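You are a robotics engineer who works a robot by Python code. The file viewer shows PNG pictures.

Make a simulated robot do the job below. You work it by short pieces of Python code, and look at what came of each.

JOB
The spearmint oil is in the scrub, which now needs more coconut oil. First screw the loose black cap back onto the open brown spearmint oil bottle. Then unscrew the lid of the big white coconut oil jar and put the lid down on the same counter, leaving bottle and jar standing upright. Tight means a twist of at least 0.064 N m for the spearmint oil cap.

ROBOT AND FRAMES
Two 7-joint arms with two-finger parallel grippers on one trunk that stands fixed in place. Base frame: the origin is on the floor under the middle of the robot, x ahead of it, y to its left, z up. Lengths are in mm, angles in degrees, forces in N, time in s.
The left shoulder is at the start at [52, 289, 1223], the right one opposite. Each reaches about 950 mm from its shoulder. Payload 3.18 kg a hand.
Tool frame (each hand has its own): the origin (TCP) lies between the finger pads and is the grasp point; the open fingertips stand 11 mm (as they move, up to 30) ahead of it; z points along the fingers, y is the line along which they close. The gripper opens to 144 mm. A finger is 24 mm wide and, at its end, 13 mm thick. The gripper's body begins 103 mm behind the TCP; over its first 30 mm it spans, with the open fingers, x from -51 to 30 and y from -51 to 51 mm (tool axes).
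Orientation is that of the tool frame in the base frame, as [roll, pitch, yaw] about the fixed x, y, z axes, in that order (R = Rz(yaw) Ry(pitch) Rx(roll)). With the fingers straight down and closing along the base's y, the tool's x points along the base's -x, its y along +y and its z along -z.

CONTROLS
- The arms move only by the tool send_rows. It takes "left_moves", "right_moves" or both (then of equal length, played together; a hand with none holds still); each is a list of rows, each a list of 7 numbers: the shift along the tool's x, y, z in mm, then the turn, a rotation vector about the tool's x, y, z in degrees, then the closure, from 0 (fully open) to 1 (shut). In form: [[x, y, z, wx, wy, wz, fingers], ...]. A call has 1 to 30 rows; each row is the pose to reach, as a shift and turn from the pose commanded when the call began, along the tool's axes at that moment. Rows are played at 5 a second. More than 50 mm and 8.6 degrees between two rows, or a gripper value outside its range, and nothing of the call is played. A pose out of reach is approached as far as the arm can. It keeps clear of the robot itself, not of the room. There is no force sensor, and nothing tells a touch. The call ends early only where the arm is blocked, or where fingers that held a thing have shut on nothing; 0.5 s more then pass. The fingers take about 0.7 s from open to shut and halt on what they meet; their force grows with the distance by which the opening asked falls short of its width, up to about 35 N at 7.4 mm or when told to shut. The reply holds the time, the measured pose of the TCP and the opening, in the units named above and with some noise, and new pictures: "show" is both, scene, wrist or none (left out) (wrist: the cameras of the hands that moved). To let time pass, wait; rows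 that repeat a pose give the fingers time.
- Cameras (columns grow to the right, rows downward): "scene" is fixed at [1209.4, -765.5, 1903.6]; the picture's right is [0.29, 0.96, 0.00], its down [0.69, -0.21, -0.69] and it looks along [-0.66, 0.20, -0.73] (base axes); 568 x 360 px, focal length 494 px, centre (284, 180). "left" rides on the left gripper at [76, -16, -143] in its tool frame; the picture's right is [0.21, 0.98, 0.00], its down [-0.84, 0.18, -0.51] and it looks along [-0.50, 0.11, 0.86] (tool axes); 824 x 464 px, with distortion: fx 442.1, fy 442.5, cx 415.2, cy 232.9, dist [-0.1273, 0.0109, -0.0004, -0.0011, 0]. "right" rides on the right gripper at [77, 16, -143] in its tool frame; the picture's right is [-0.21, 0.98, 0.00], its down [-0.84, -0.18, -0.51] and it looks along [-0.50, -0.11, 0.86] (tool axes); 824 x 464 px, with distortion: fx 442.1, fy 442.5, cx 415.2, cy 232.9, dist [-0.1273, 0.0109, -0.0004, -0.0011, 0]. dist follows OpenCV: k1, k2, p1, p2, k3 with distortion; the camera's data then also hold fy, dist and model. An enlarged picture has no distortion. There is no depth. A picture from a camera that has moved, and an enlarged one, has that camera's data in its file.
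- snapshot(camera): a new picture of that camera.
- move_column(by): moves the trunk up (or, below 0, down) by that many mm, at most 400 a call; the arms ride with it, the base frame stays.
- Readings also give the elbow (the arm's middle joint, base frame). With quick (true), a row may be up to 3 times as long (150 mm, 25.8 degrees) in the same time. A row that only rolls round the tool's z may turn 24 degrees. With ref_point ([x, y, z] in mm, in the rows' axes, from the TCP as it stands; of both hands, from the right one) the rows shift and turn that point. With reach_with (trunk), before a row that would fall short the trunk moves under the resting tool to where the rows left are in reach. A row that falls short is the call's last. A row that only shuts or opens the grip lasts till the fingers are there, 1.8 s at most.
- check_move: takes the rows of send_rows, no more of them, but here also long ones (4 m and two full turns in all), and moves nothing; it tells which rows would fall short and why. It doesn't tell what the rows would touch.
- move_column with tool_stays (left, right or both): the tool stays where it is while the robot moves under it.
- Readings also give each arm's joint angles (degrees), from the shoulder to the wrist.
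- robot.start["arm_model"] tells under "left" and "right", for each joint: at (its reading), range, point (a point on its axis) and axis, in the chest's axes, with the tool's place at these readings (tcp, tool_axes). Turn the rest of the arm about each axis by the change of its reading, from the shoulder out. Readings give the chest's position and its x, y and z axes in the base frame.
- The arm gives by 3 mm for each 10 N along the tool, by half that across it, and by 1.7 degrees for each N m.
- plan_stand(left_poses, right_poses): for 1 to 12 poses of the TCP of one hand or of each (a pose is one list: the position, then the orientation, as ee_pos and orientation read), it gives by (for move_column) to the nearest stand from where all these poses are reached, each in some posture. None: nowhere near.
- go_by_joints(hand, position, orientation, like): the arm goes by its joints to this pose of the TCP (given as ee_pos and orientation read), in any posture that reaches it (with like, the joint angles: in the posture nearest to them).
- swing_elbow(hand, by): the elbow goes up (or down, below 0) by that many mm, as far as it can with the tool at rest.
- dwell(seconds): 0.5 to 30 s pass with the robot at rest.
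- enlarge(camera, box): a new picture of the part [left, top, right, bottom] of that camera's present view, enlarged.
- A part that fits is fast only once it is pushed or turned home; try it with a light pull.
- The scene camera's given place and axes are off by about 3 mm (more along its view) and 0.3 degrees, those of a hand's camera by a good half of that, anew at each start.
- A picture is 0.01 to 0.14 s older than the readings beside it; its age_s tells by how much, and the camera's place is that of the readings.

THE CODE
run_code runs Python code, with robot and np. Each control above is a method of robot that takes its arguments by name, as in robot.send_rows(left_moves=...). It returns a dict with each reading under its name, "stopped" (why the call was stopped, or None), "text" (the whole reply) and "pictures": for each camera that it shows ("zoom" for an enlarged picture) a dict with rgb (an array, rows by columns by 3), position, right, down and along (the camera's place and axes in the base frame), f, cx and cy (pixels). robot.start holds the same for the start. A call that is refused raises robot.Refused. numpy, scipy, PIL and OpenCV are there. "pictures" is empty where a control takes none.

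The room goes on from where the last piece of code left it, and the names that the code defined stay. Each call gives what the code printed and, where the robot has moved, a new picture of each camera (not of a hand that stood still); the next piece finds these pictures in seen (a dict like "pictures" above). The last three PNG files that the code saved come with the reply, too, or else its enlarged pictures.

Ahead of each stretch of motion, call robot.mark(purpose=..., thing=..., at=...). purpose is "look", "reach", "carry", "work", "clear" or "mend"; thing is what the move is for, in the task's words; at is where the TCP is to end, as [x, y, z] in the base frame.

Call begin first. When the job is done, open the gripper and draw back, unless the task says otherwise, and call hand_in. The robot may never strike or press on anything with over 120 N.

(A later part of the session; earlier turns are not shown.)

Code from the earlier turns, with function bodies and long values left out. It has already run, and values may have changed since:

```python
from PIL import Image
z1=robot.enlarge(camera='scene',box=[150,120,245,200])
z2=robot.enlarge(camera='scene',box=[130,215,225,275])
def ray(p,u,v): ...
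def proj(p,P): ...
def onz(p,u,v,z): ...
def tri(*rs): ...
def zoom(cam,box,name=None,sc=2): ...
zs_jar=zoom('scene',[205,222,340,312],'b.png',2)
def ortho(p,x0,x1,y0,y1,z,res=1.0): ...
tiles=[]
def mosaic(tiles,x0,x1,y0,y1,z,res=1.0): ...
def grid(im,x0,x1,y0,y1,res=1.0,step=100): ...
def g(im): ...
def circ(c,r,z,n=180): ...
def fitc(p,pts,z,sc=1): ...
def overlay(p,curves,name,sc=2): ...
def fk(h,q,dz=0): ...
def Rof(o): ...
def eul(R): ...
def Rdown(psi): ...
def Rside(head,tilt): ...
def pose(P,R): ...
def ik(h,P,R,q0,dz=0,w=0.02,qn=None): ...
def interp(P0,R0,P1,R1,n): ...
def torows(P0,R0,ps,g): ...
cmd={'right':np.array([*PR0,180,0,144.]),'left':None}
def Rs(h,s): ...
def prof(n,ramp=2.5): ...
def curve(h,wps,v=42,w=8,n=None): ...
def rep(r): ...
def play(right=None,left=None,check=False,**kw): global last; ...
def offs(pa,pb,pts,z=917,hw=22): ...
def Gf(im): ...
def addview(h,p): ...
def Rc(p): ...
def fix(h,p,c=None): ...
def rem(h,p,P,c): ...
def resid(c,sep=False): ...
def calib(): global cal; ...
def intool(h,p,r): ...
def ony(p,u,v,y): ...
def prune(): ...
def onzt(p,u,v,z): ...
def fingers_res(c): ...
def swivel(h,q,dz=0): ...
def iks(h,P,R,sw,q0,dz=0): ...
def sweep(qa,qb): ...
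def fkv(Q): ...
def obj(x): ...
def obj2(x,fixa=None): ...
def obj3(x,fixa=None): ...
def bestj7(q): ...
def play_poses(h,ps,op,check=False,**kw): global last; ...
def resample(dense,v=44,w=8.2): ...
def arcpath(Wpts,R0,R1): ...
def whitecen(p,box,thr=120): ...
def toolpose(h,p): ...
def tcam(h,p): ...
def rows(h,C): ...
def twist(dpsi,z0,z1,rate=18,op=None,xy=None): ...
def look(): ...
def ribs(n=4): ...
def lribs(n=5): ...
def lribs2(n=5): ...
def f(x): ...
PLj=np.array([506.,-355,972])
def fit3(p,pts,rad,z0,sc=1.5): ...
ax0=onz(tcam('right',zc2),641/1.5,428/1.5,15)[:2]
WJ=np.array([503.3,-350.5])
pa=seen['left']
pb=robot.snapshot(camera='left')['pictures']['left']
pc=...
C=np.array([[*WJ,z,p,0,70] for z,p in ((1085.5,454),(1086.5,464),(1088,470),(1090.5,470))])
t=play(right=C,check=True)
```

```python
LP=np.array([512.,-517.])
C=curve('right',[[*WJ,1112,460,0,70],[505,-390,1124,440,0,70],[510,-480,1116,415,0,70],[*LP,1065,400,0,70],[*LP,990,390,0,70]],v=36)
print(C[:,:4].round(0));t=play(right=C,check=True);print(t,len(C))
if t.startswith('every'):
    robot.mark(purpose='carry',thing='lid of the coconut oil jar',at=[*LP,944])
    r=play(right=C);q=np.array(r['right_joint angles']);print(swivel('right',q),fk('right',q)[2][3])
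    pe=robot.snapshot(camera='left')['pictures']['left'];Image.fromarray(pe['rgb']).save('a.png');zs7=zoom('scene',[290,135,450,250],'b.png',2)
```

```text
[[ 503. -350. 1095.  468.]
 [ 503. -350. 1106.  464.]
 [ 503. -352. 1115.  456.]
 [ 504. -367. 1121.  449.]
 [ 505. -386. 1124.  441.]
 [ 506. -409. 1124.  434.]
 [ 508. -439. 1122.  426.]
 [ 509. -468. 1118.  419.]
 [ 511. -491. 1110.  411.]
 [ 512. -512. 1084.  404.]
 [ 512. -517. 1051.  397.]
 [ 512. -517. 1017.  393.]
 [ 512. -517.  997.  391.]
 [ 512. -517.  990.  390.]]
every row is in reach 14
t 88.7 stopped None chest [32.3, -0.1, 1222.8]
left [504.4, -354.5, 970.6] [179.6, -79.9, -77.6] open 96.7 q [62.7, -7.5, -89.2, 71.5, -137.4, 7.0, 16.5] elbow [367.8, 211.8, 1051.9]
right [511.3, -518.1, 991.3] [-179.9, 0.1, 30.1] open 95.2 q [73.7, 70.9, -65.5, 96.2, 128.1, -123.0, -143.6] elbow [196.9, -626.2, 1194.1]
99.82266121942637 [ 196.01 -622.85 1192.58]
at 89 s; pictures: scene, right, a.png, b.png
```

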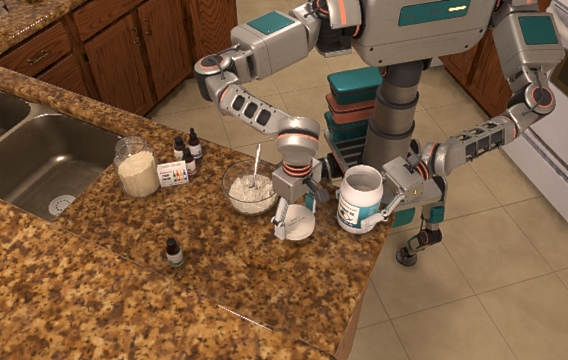

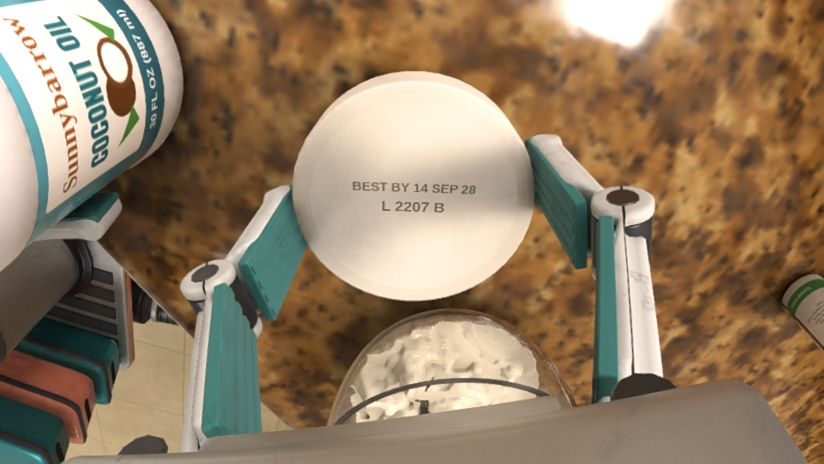

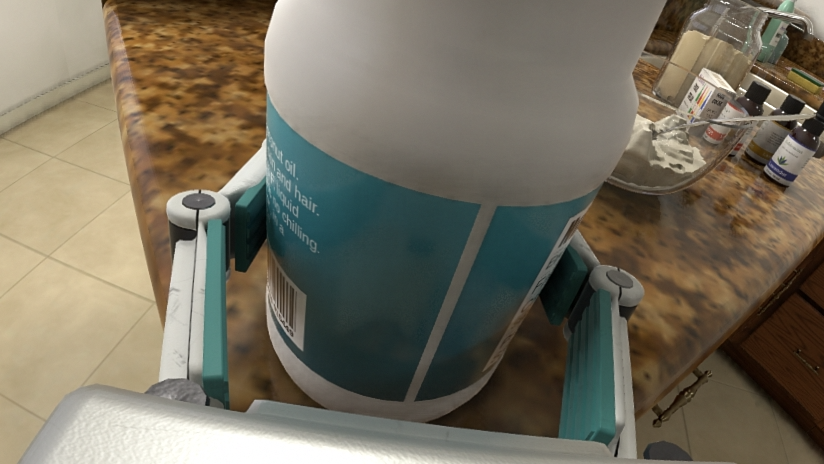

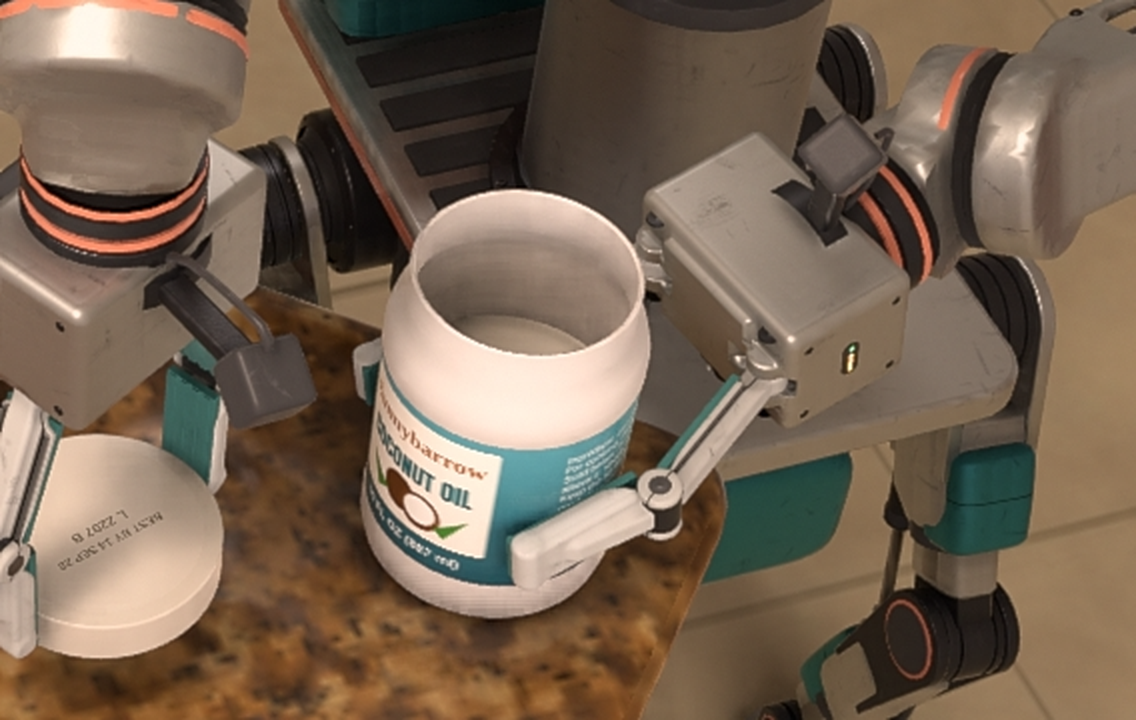

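```python
r=play(right=np.array([[*LP,z,390,0,70] for z in (983,970,958,950,945.5,943)]))
zs8=zoom('scene',[250,195,350,259],'b.png',2)
for z in (1064,1067,1070):print(z,fitc(fix('scene',zs7),[(411,262),(648,285),(520,188),(535,357),(450,205),(610,335)],z,2))
```

```text
t 90.4 stopped None chest [32.3, -0.2, 1222.8]
left [504.4, -354.5, 970.6] [179.6, -79.9, -77.6] open 96.7 q [62.7, -7.5, -89.2, 71.5, -137.4, 7.0, 16.5] elbow [367.8, 211.8, 1051.9]
right [511.6, -516.4, 944.4] [-179.9, 0.1, 30.1] open 95.2 q [67.5, 70.7, -65.0, 96.2, 121.2, -115.2, -148.3] elbow [193.1, -622.2, 1174.9]
1064 (array([ 501.19, -348.62,   43.58]), np.float64(1.3151040897228583))
1067 (array([ 503.73, -350.11,   43.42]), np.float64(1.310406196847957))
1070 (array([ 506.27, -351.6 ,   43.27]), np.float64(1.3057083038424153))
at 90 s; pictures: scene, right, b.png
```

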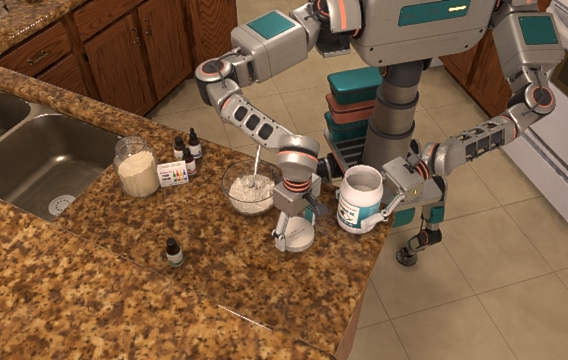

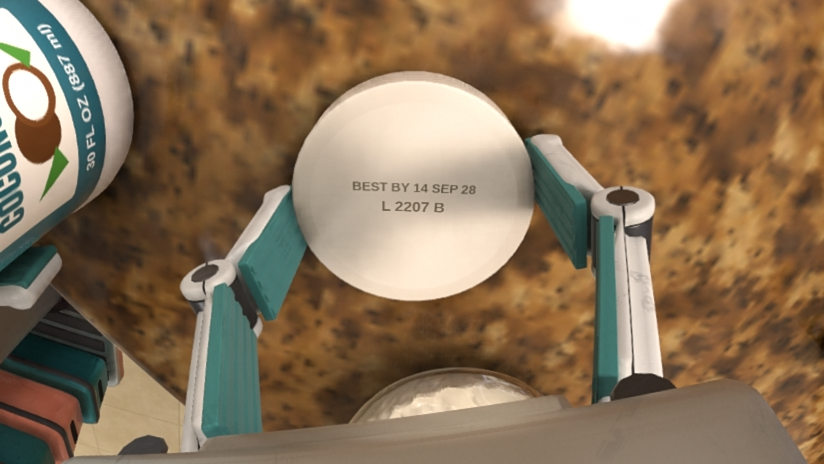

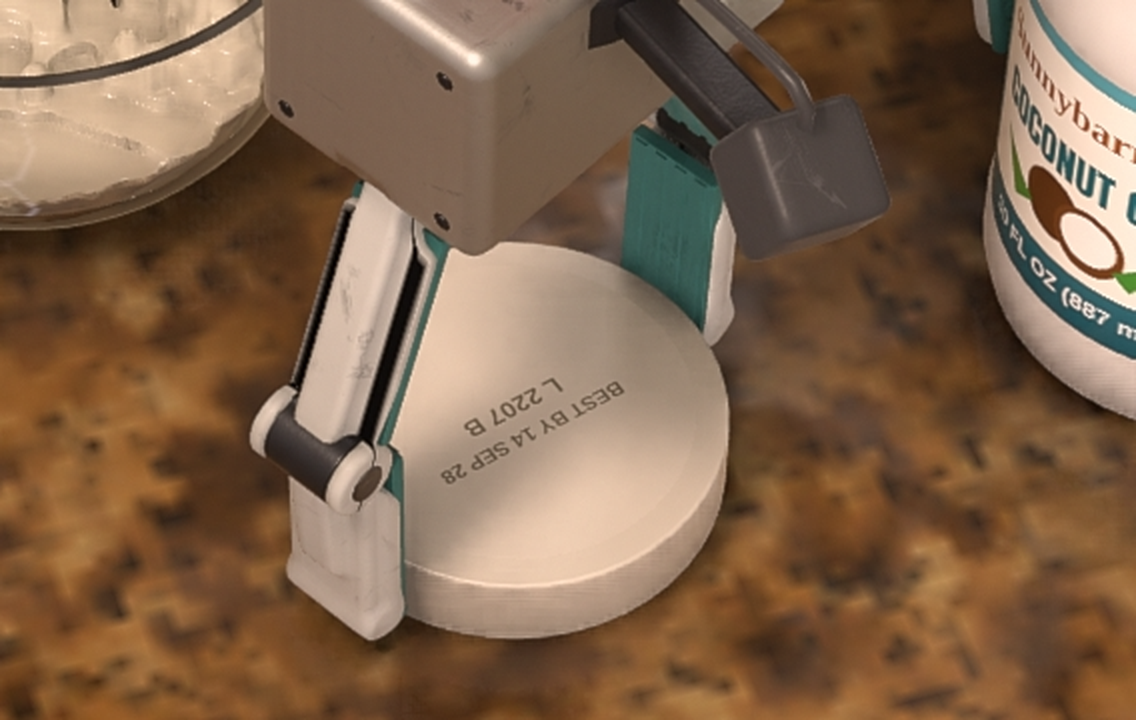

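```python
C0=np.array([[*LP,942.5,390,0,102],[*LP,942.5,390,0,113]])
sv=cmd['right'].copy();cmd['right']=C0[-1].copy()
C=curve('right',[[512,-514,1020,386,0,113],[509,-465,1108,380,0,113],[504,-362,1118,375,0,113],[504,-350.3,1102,375,0,113]],v=38);cmd['right']=sv
C=np.vstack([C,[[504,-350.3,z,375,0,113] for z in (1090,1081,1076)]]);print(C[:,:4].round(0))
t=play(right=np.vstack([C0,C]),check=True);print(t,len(C))
if t.startswith('every'):
    robot.mark(purpose='clear',thing='lid of the coconut oil jar',at=[512,-514,1020])
    play(right=C0)
    robot.mark(purpose='reach',thing='open coconut oil jar',at=[504,-350.3,1076])
    r=play(right=C)
    zj4=zoom('right',[160,50,680,343]);overlay(tcam('right',zj4),[circ(ax0,43.5,9.5)],'a.png',1.5)
    zoom('scene',[260,135,440,260],'b.png',2)
```

```text
[[ 512. -517.  950.  390.]
 [ 512. -517.  971.  389.]
 [ 512. -515. 1007.  387.]
 [ 512. -510. 1042.  385.]
 [ 511. -496. 1075.  383.]
 [ 510. -475. 1103.  381.]
 [ 508. -441. 1112.  378.]
 [ 506. -406. 1116.  376.]
 [ 504. -370. 1118.  375.]
 [ 504. -354. 1108.  375.]
 [ 504. -350. 1102.  375.]
 [ 504. -350. 1090.  375.]
 [ 504. -350. 1081.  375.]
 [ 504. -350. 1076.  375.]]
every row is in reach 14
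t 91.3 stopped None chest [32.4, -0.2, 1222.8]
left [504.4, -354.5, 970.6] [179.6, -79.9, -77.6] open 96.7 q [62.7, -7.5, -89.2, 71.5, -137.4, 7.0, 16.5] elbow [367.8, 211.8, 1051.9]
right [511.7, -517.4, 942.1] [-179.9, 0.1, 30.1] open 112.9 q [67.2, 70.7, -65.0, 96.1, 120.8, -114.8, -148.5] elbow [190.8, -624.7, 1175.8]
t 94.6 stopped None chest [32.4, -0.2, 1222.8]
left [504.5, -354.6, 970.6] [179.7, -79.8, -77.7] open 96.7 q [62.7, -7.5, -89.2, 71.5, -137.4, 7.0, 16.4] elbow [367.8, 211.8, 1051.9]
right [504.2, -350.8, 1075.7] [179.9, 0.1, 15.0] open 112.9 q [92.6, 57.5, -75.7, 106.6, 144.6, -132.8, -96.1] elbow [271.8, -578.0, 1237.2]
at 95 s; pictures: scene, right, a.png, b.png
```

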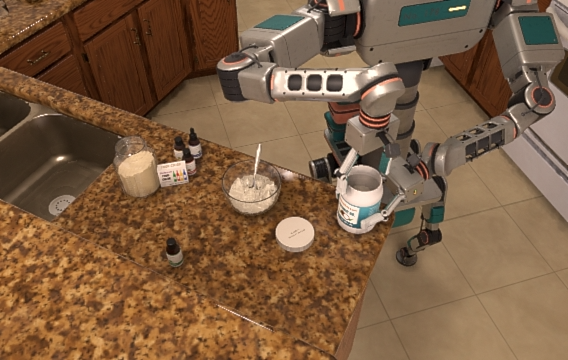

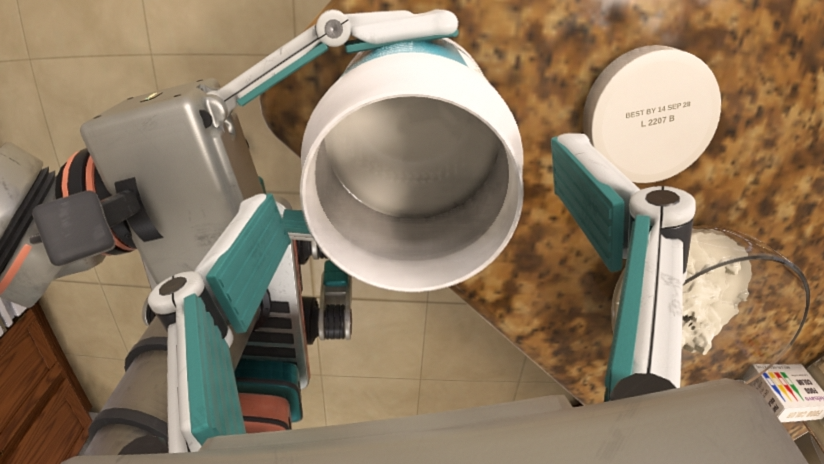

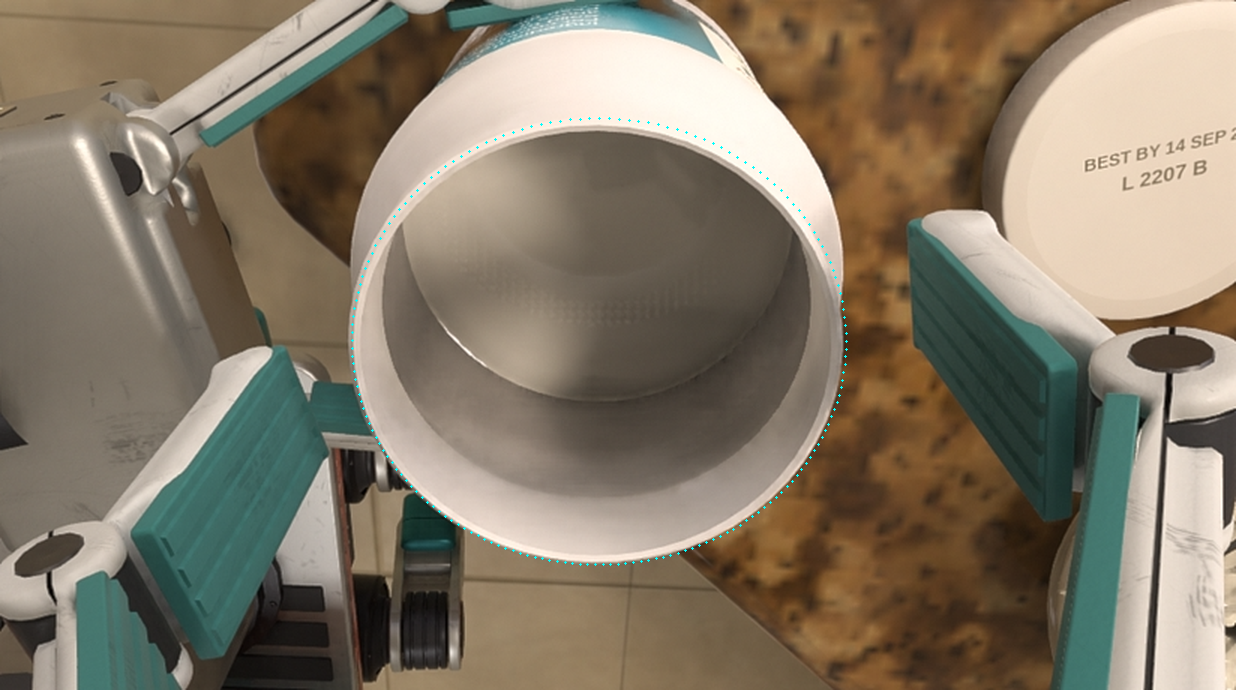

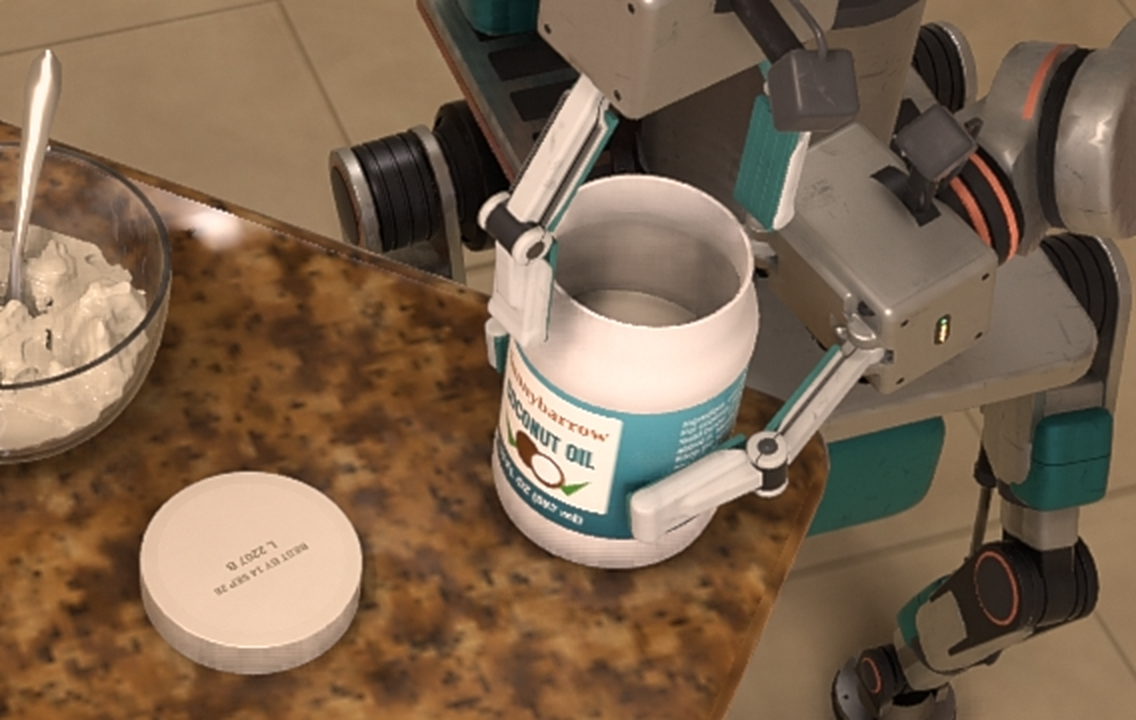

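```python
r=play(right=np.array([[504,-350.3,1076,375,0,o] for o in (100,91,84,62)]))
if 82<r['right_opening']<90:
    zg=r['right_ee_pos'][2]
    JF=np.array([635.,-610.5])
    C=curve('right',[[506,-360,1102,374,0,62],[530,-425,1116,363,0,62],[610,-550,1116,336,0,62],[*JF,1092,325,0,62]],v=24)
    C=np.vstack([np.tile(cmd['right'],(2,1)),C,[[*JF,z,325,0,62] for z in (1086,1081,1078,1076.5)]]);print(C[:,:4].round(0))
    l0=cmd['left'].copy();l0[5]=144;sv=cmd['left'].copy();cmd['left']=l0
    PLe=PLj-Rside(-78,10)[:,2]*170+[0,0,30]
    L=curve('left',[[*PLe,-78,18,144]],n=10);cmd['left']=sv
    L=np.vstack([l0,l0,L]);L=np.vstack([L,np.tile(L[-1],(len(C)-len(L),1))])
    t=play(right=C,left=L,check=True);print(t,len(C))
    if t.startswith('every'):
        robot.mark(purpose='carry',thing='open coconut oil jar',at=[*JF,1076.5])
        r=play(right=C,left=L)
        z9=zoom('scene',[205,222,340,312]);Image.fromarray(np.hstack([zs_jar['rgb'],z9['rgb']])).save('a.png')
```

```text
t 96.7 stopped None chest [32.4, -0.1, 1222.8]
left [504.6, -354.7, 970.6] [179.6, -79.7, -77.6] open 96.7 q [62.7, -7.5, -89.2, 71.5, -137.4, 7.0, 16.4] elbow [367.8, 211.8, 1051.9]
right [504.6, -351.6, 1076.6] [-180.0, 0.1, 15.0] open 86.4 q [92.7, 57.5, -75.8, 106.7, 144.8, -132.8, -96.0] elbow [271.8, -578.0, 1237.2]
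[[ 504. -350. 1076.  375.]
 [ 504. -350. 1076.  375.]
 [ 504. -351. 1081.  375.]
 [ 505. -355. 1094.  375.]
 [ 510. -372. 1108.  372.]
 [ 517. -394. 1113.  369.]
 [ 526. -415. 1116.  365.]
 [ 536. -436. 1116.  361.]
 [ 548. -457. 1116.  357.]
 [ 561. -476. 1116.  352.]
 [ 575. -495. 1116.  348.]
 [ 588. -514. 1116.  344.]
 [ 601. -534. 1116.  339.]
 [ 612. -554. 1116.  335.]
 [ 621. -575. 1110.  331.]
 [ 629. -595. 1100.  328.]
 [ 634. -607. 1094.  326.]
 [ 635. -610. 1092.  325.]
 [ 635. -610. 1086.  325.]
 [ 635. -610. 1081.  325.]
 [ 635. -610. 1078.  325.]
 [ 635. -610. 1076.  325.]]
every row is in reach 22
t 101.9 stopped None chest [32.5, -0.6, 1223.0]
left [470.6, -193.4, 1032.4] [179.9, -72.0, -77.9] open 144.2 q [67.7, 18.6, -83.8, 109.1, -141.4, 29.8, 16.4] elbow [379.1, 375.5, 1087.4]
right [635.6, -610.4, 1076.5] [-179.9, 0.2, -34.9] open 86.4 q [94.6, 48.6, -74.1, 42.9, 126.5, -132.4, -103.4] elbow [314.2, -542.2, 1252.3]
at 102 s; pictures: scene, right, left, a.png
```

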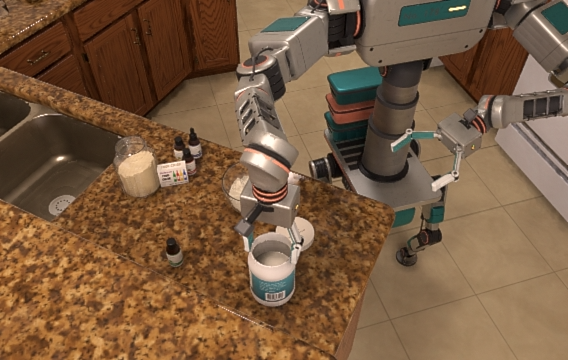

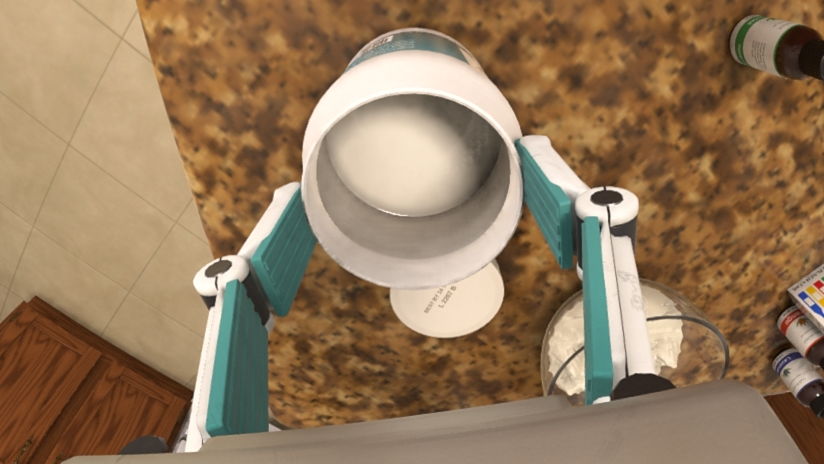

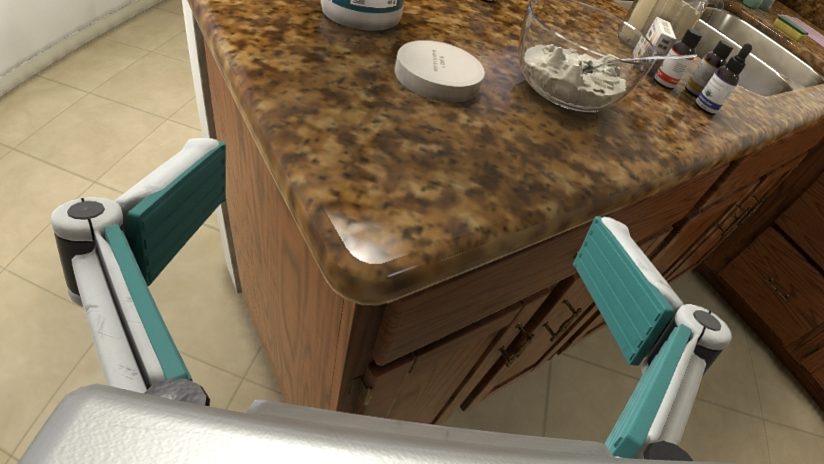

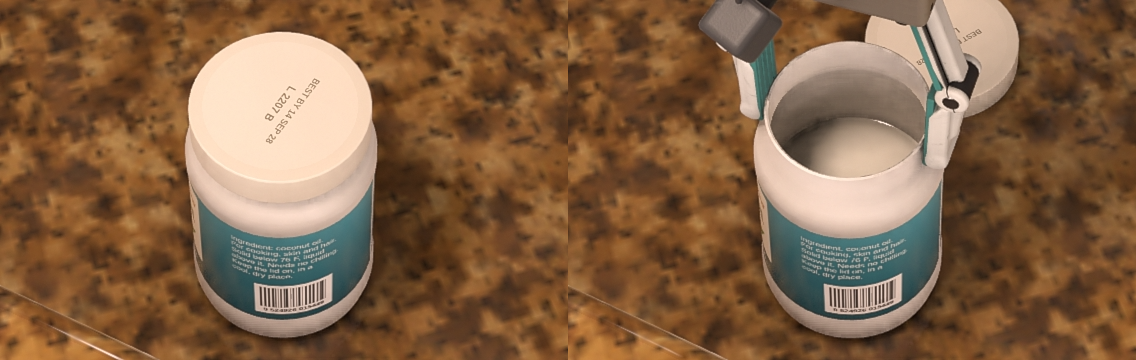

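```python
C0=np.array([[*JF,1076,325,0,100],[*JF,1076,325,0,125]])
sv=cmd['right'].copy();cmd['right']=C0[-1].copy()
C=curve('right',[[630,-603,1125,325,0,144],[575,-480,1170,325,0,144]],v=36);cmd['right']=sv
C=np.vstack([C0,C]);print(C.round(0));t=play(right=C,check=True);print(t)
if t.startswith('every'):
    robot.mark(purpose='clear',thing='open coconut oil jar',at=[575,-480,1170])
    r=play(right=C)
    zoom('scene',[95,115,405,315],'a.png',2)
    za=zoom('scene',[150,120,245,200]);zb_=zoom('scene',[130,215,225,275]);zc_=zoom('scene',[140,140,330,260])
    Image.fromarray(np.vstack([np.hstack([z1['pictures']['zoom']['rgb'],za['rgb']]),np.hstack([z2['pictures']['zoom']['rgb'],zb_['rgb']]),np.hstack([tiles[4]['rgb'],zc_['rgb']])])).save('b.png')
```

```text
[[ 635. -610. 1076.  325.    0.  100.]
 [ 635. -610. 1076.  325.    0.  125.]
 [ 635. -610. 1083.  325.    0.  128.]
 [ 633. -608. 1104.  325.    0.  137.]
 [ 626. -596. 1136.  325.    0.  144.]
 [ 614. -569. 1154.  325.    0.  144.]
 [ 600. -538. 1164.  325.    0.  144.]
 [ 586. -506. 1169.  325.    0.  144.]
 [ 578. -486. 1170.  325.    0.  144.]
 [ 575. -480. 1170.  325.    0.  144.]]
every row is in reach
t 104.8 stopped None chest [32.2, -0.1, 1223.0]
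left [470.5, -193.0, 1032.6] [-180.0, -72.0, -78.0] open 144.2 q [67.7, 18.6, -83.8, 109.1, -141.4, 29.8, 16.4] elbow [379.1, 375.5, 1087.4]
right [576.2, -480.5, 1169.5] [180.0, -0.2, -34.9] open 143.9 q [108.7, 55.0, -85.8, 75.9, 152.6, -144.1, -65.8] elbow [272.6, -569.0, 1294.7]
at 105 s; pictures: scene, right, a.png, b.png
```

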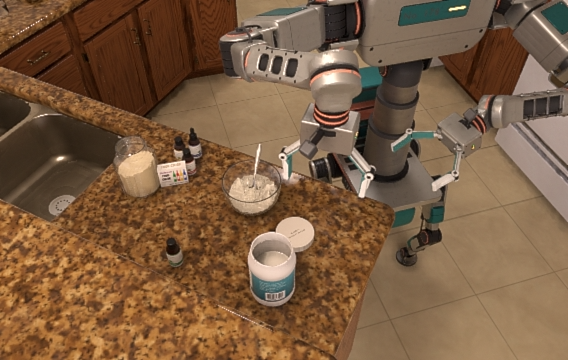

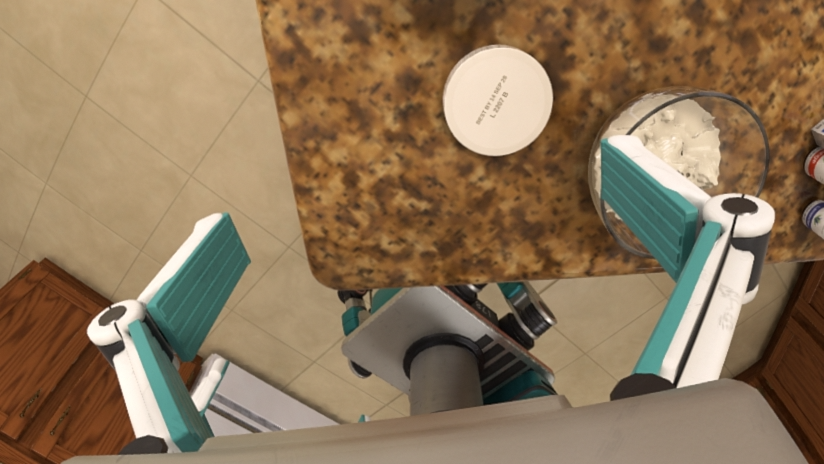

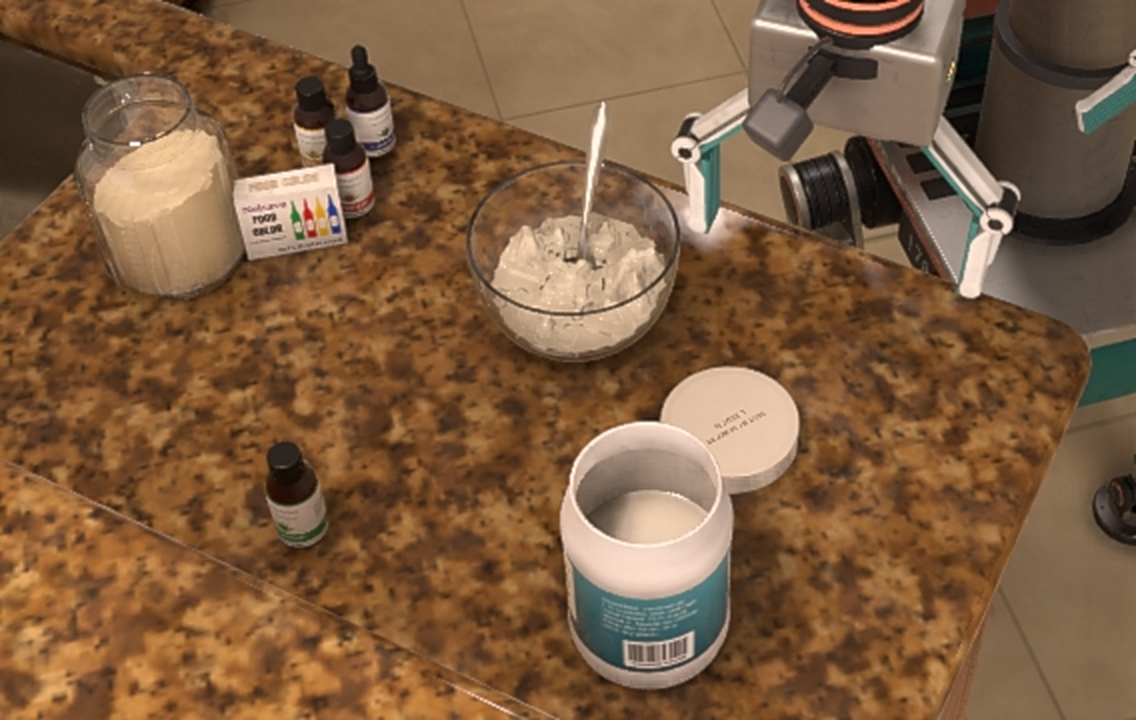

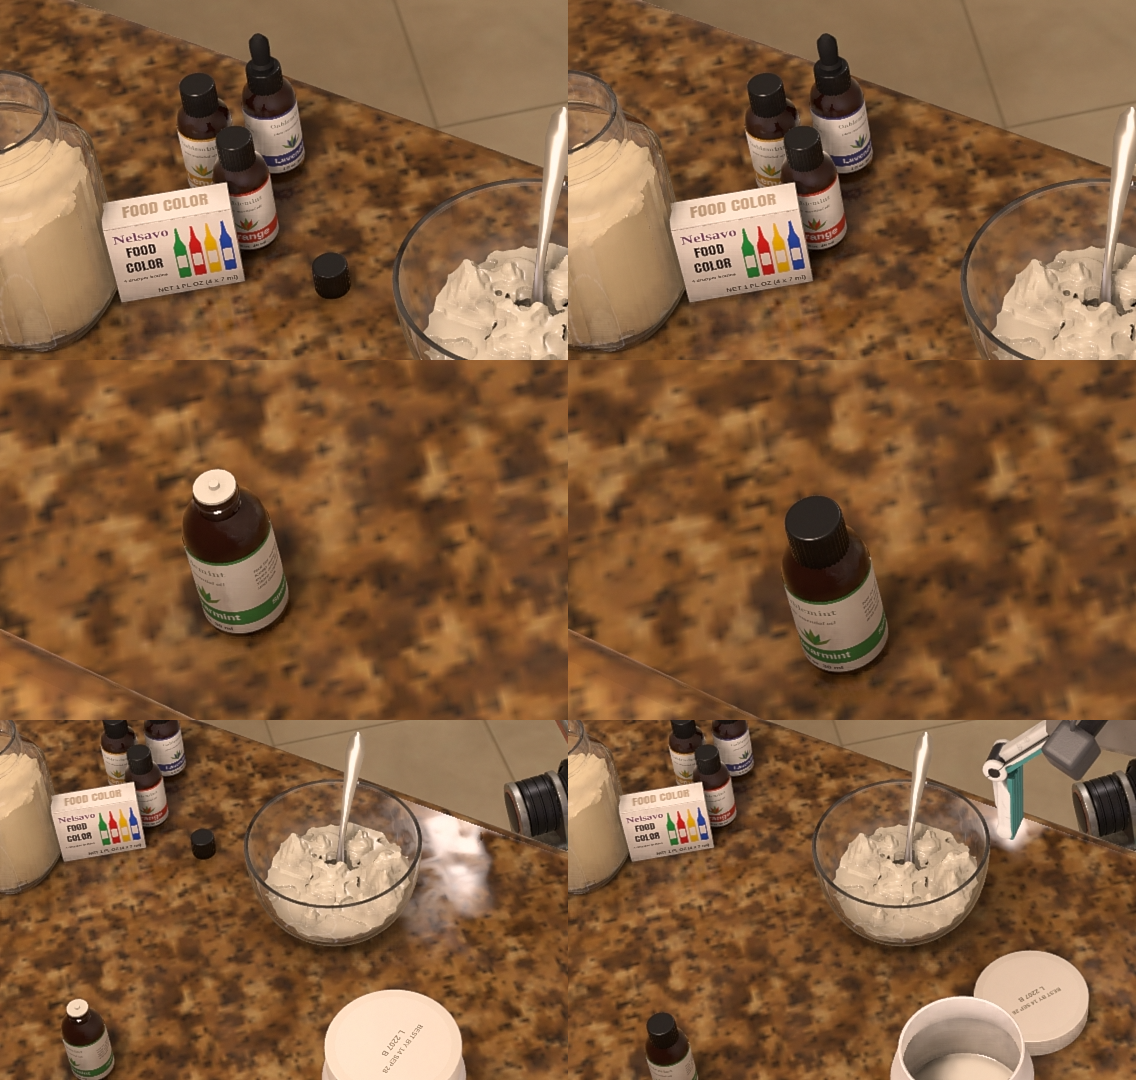

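Request:
hand_in()

```text
Handed in.
```

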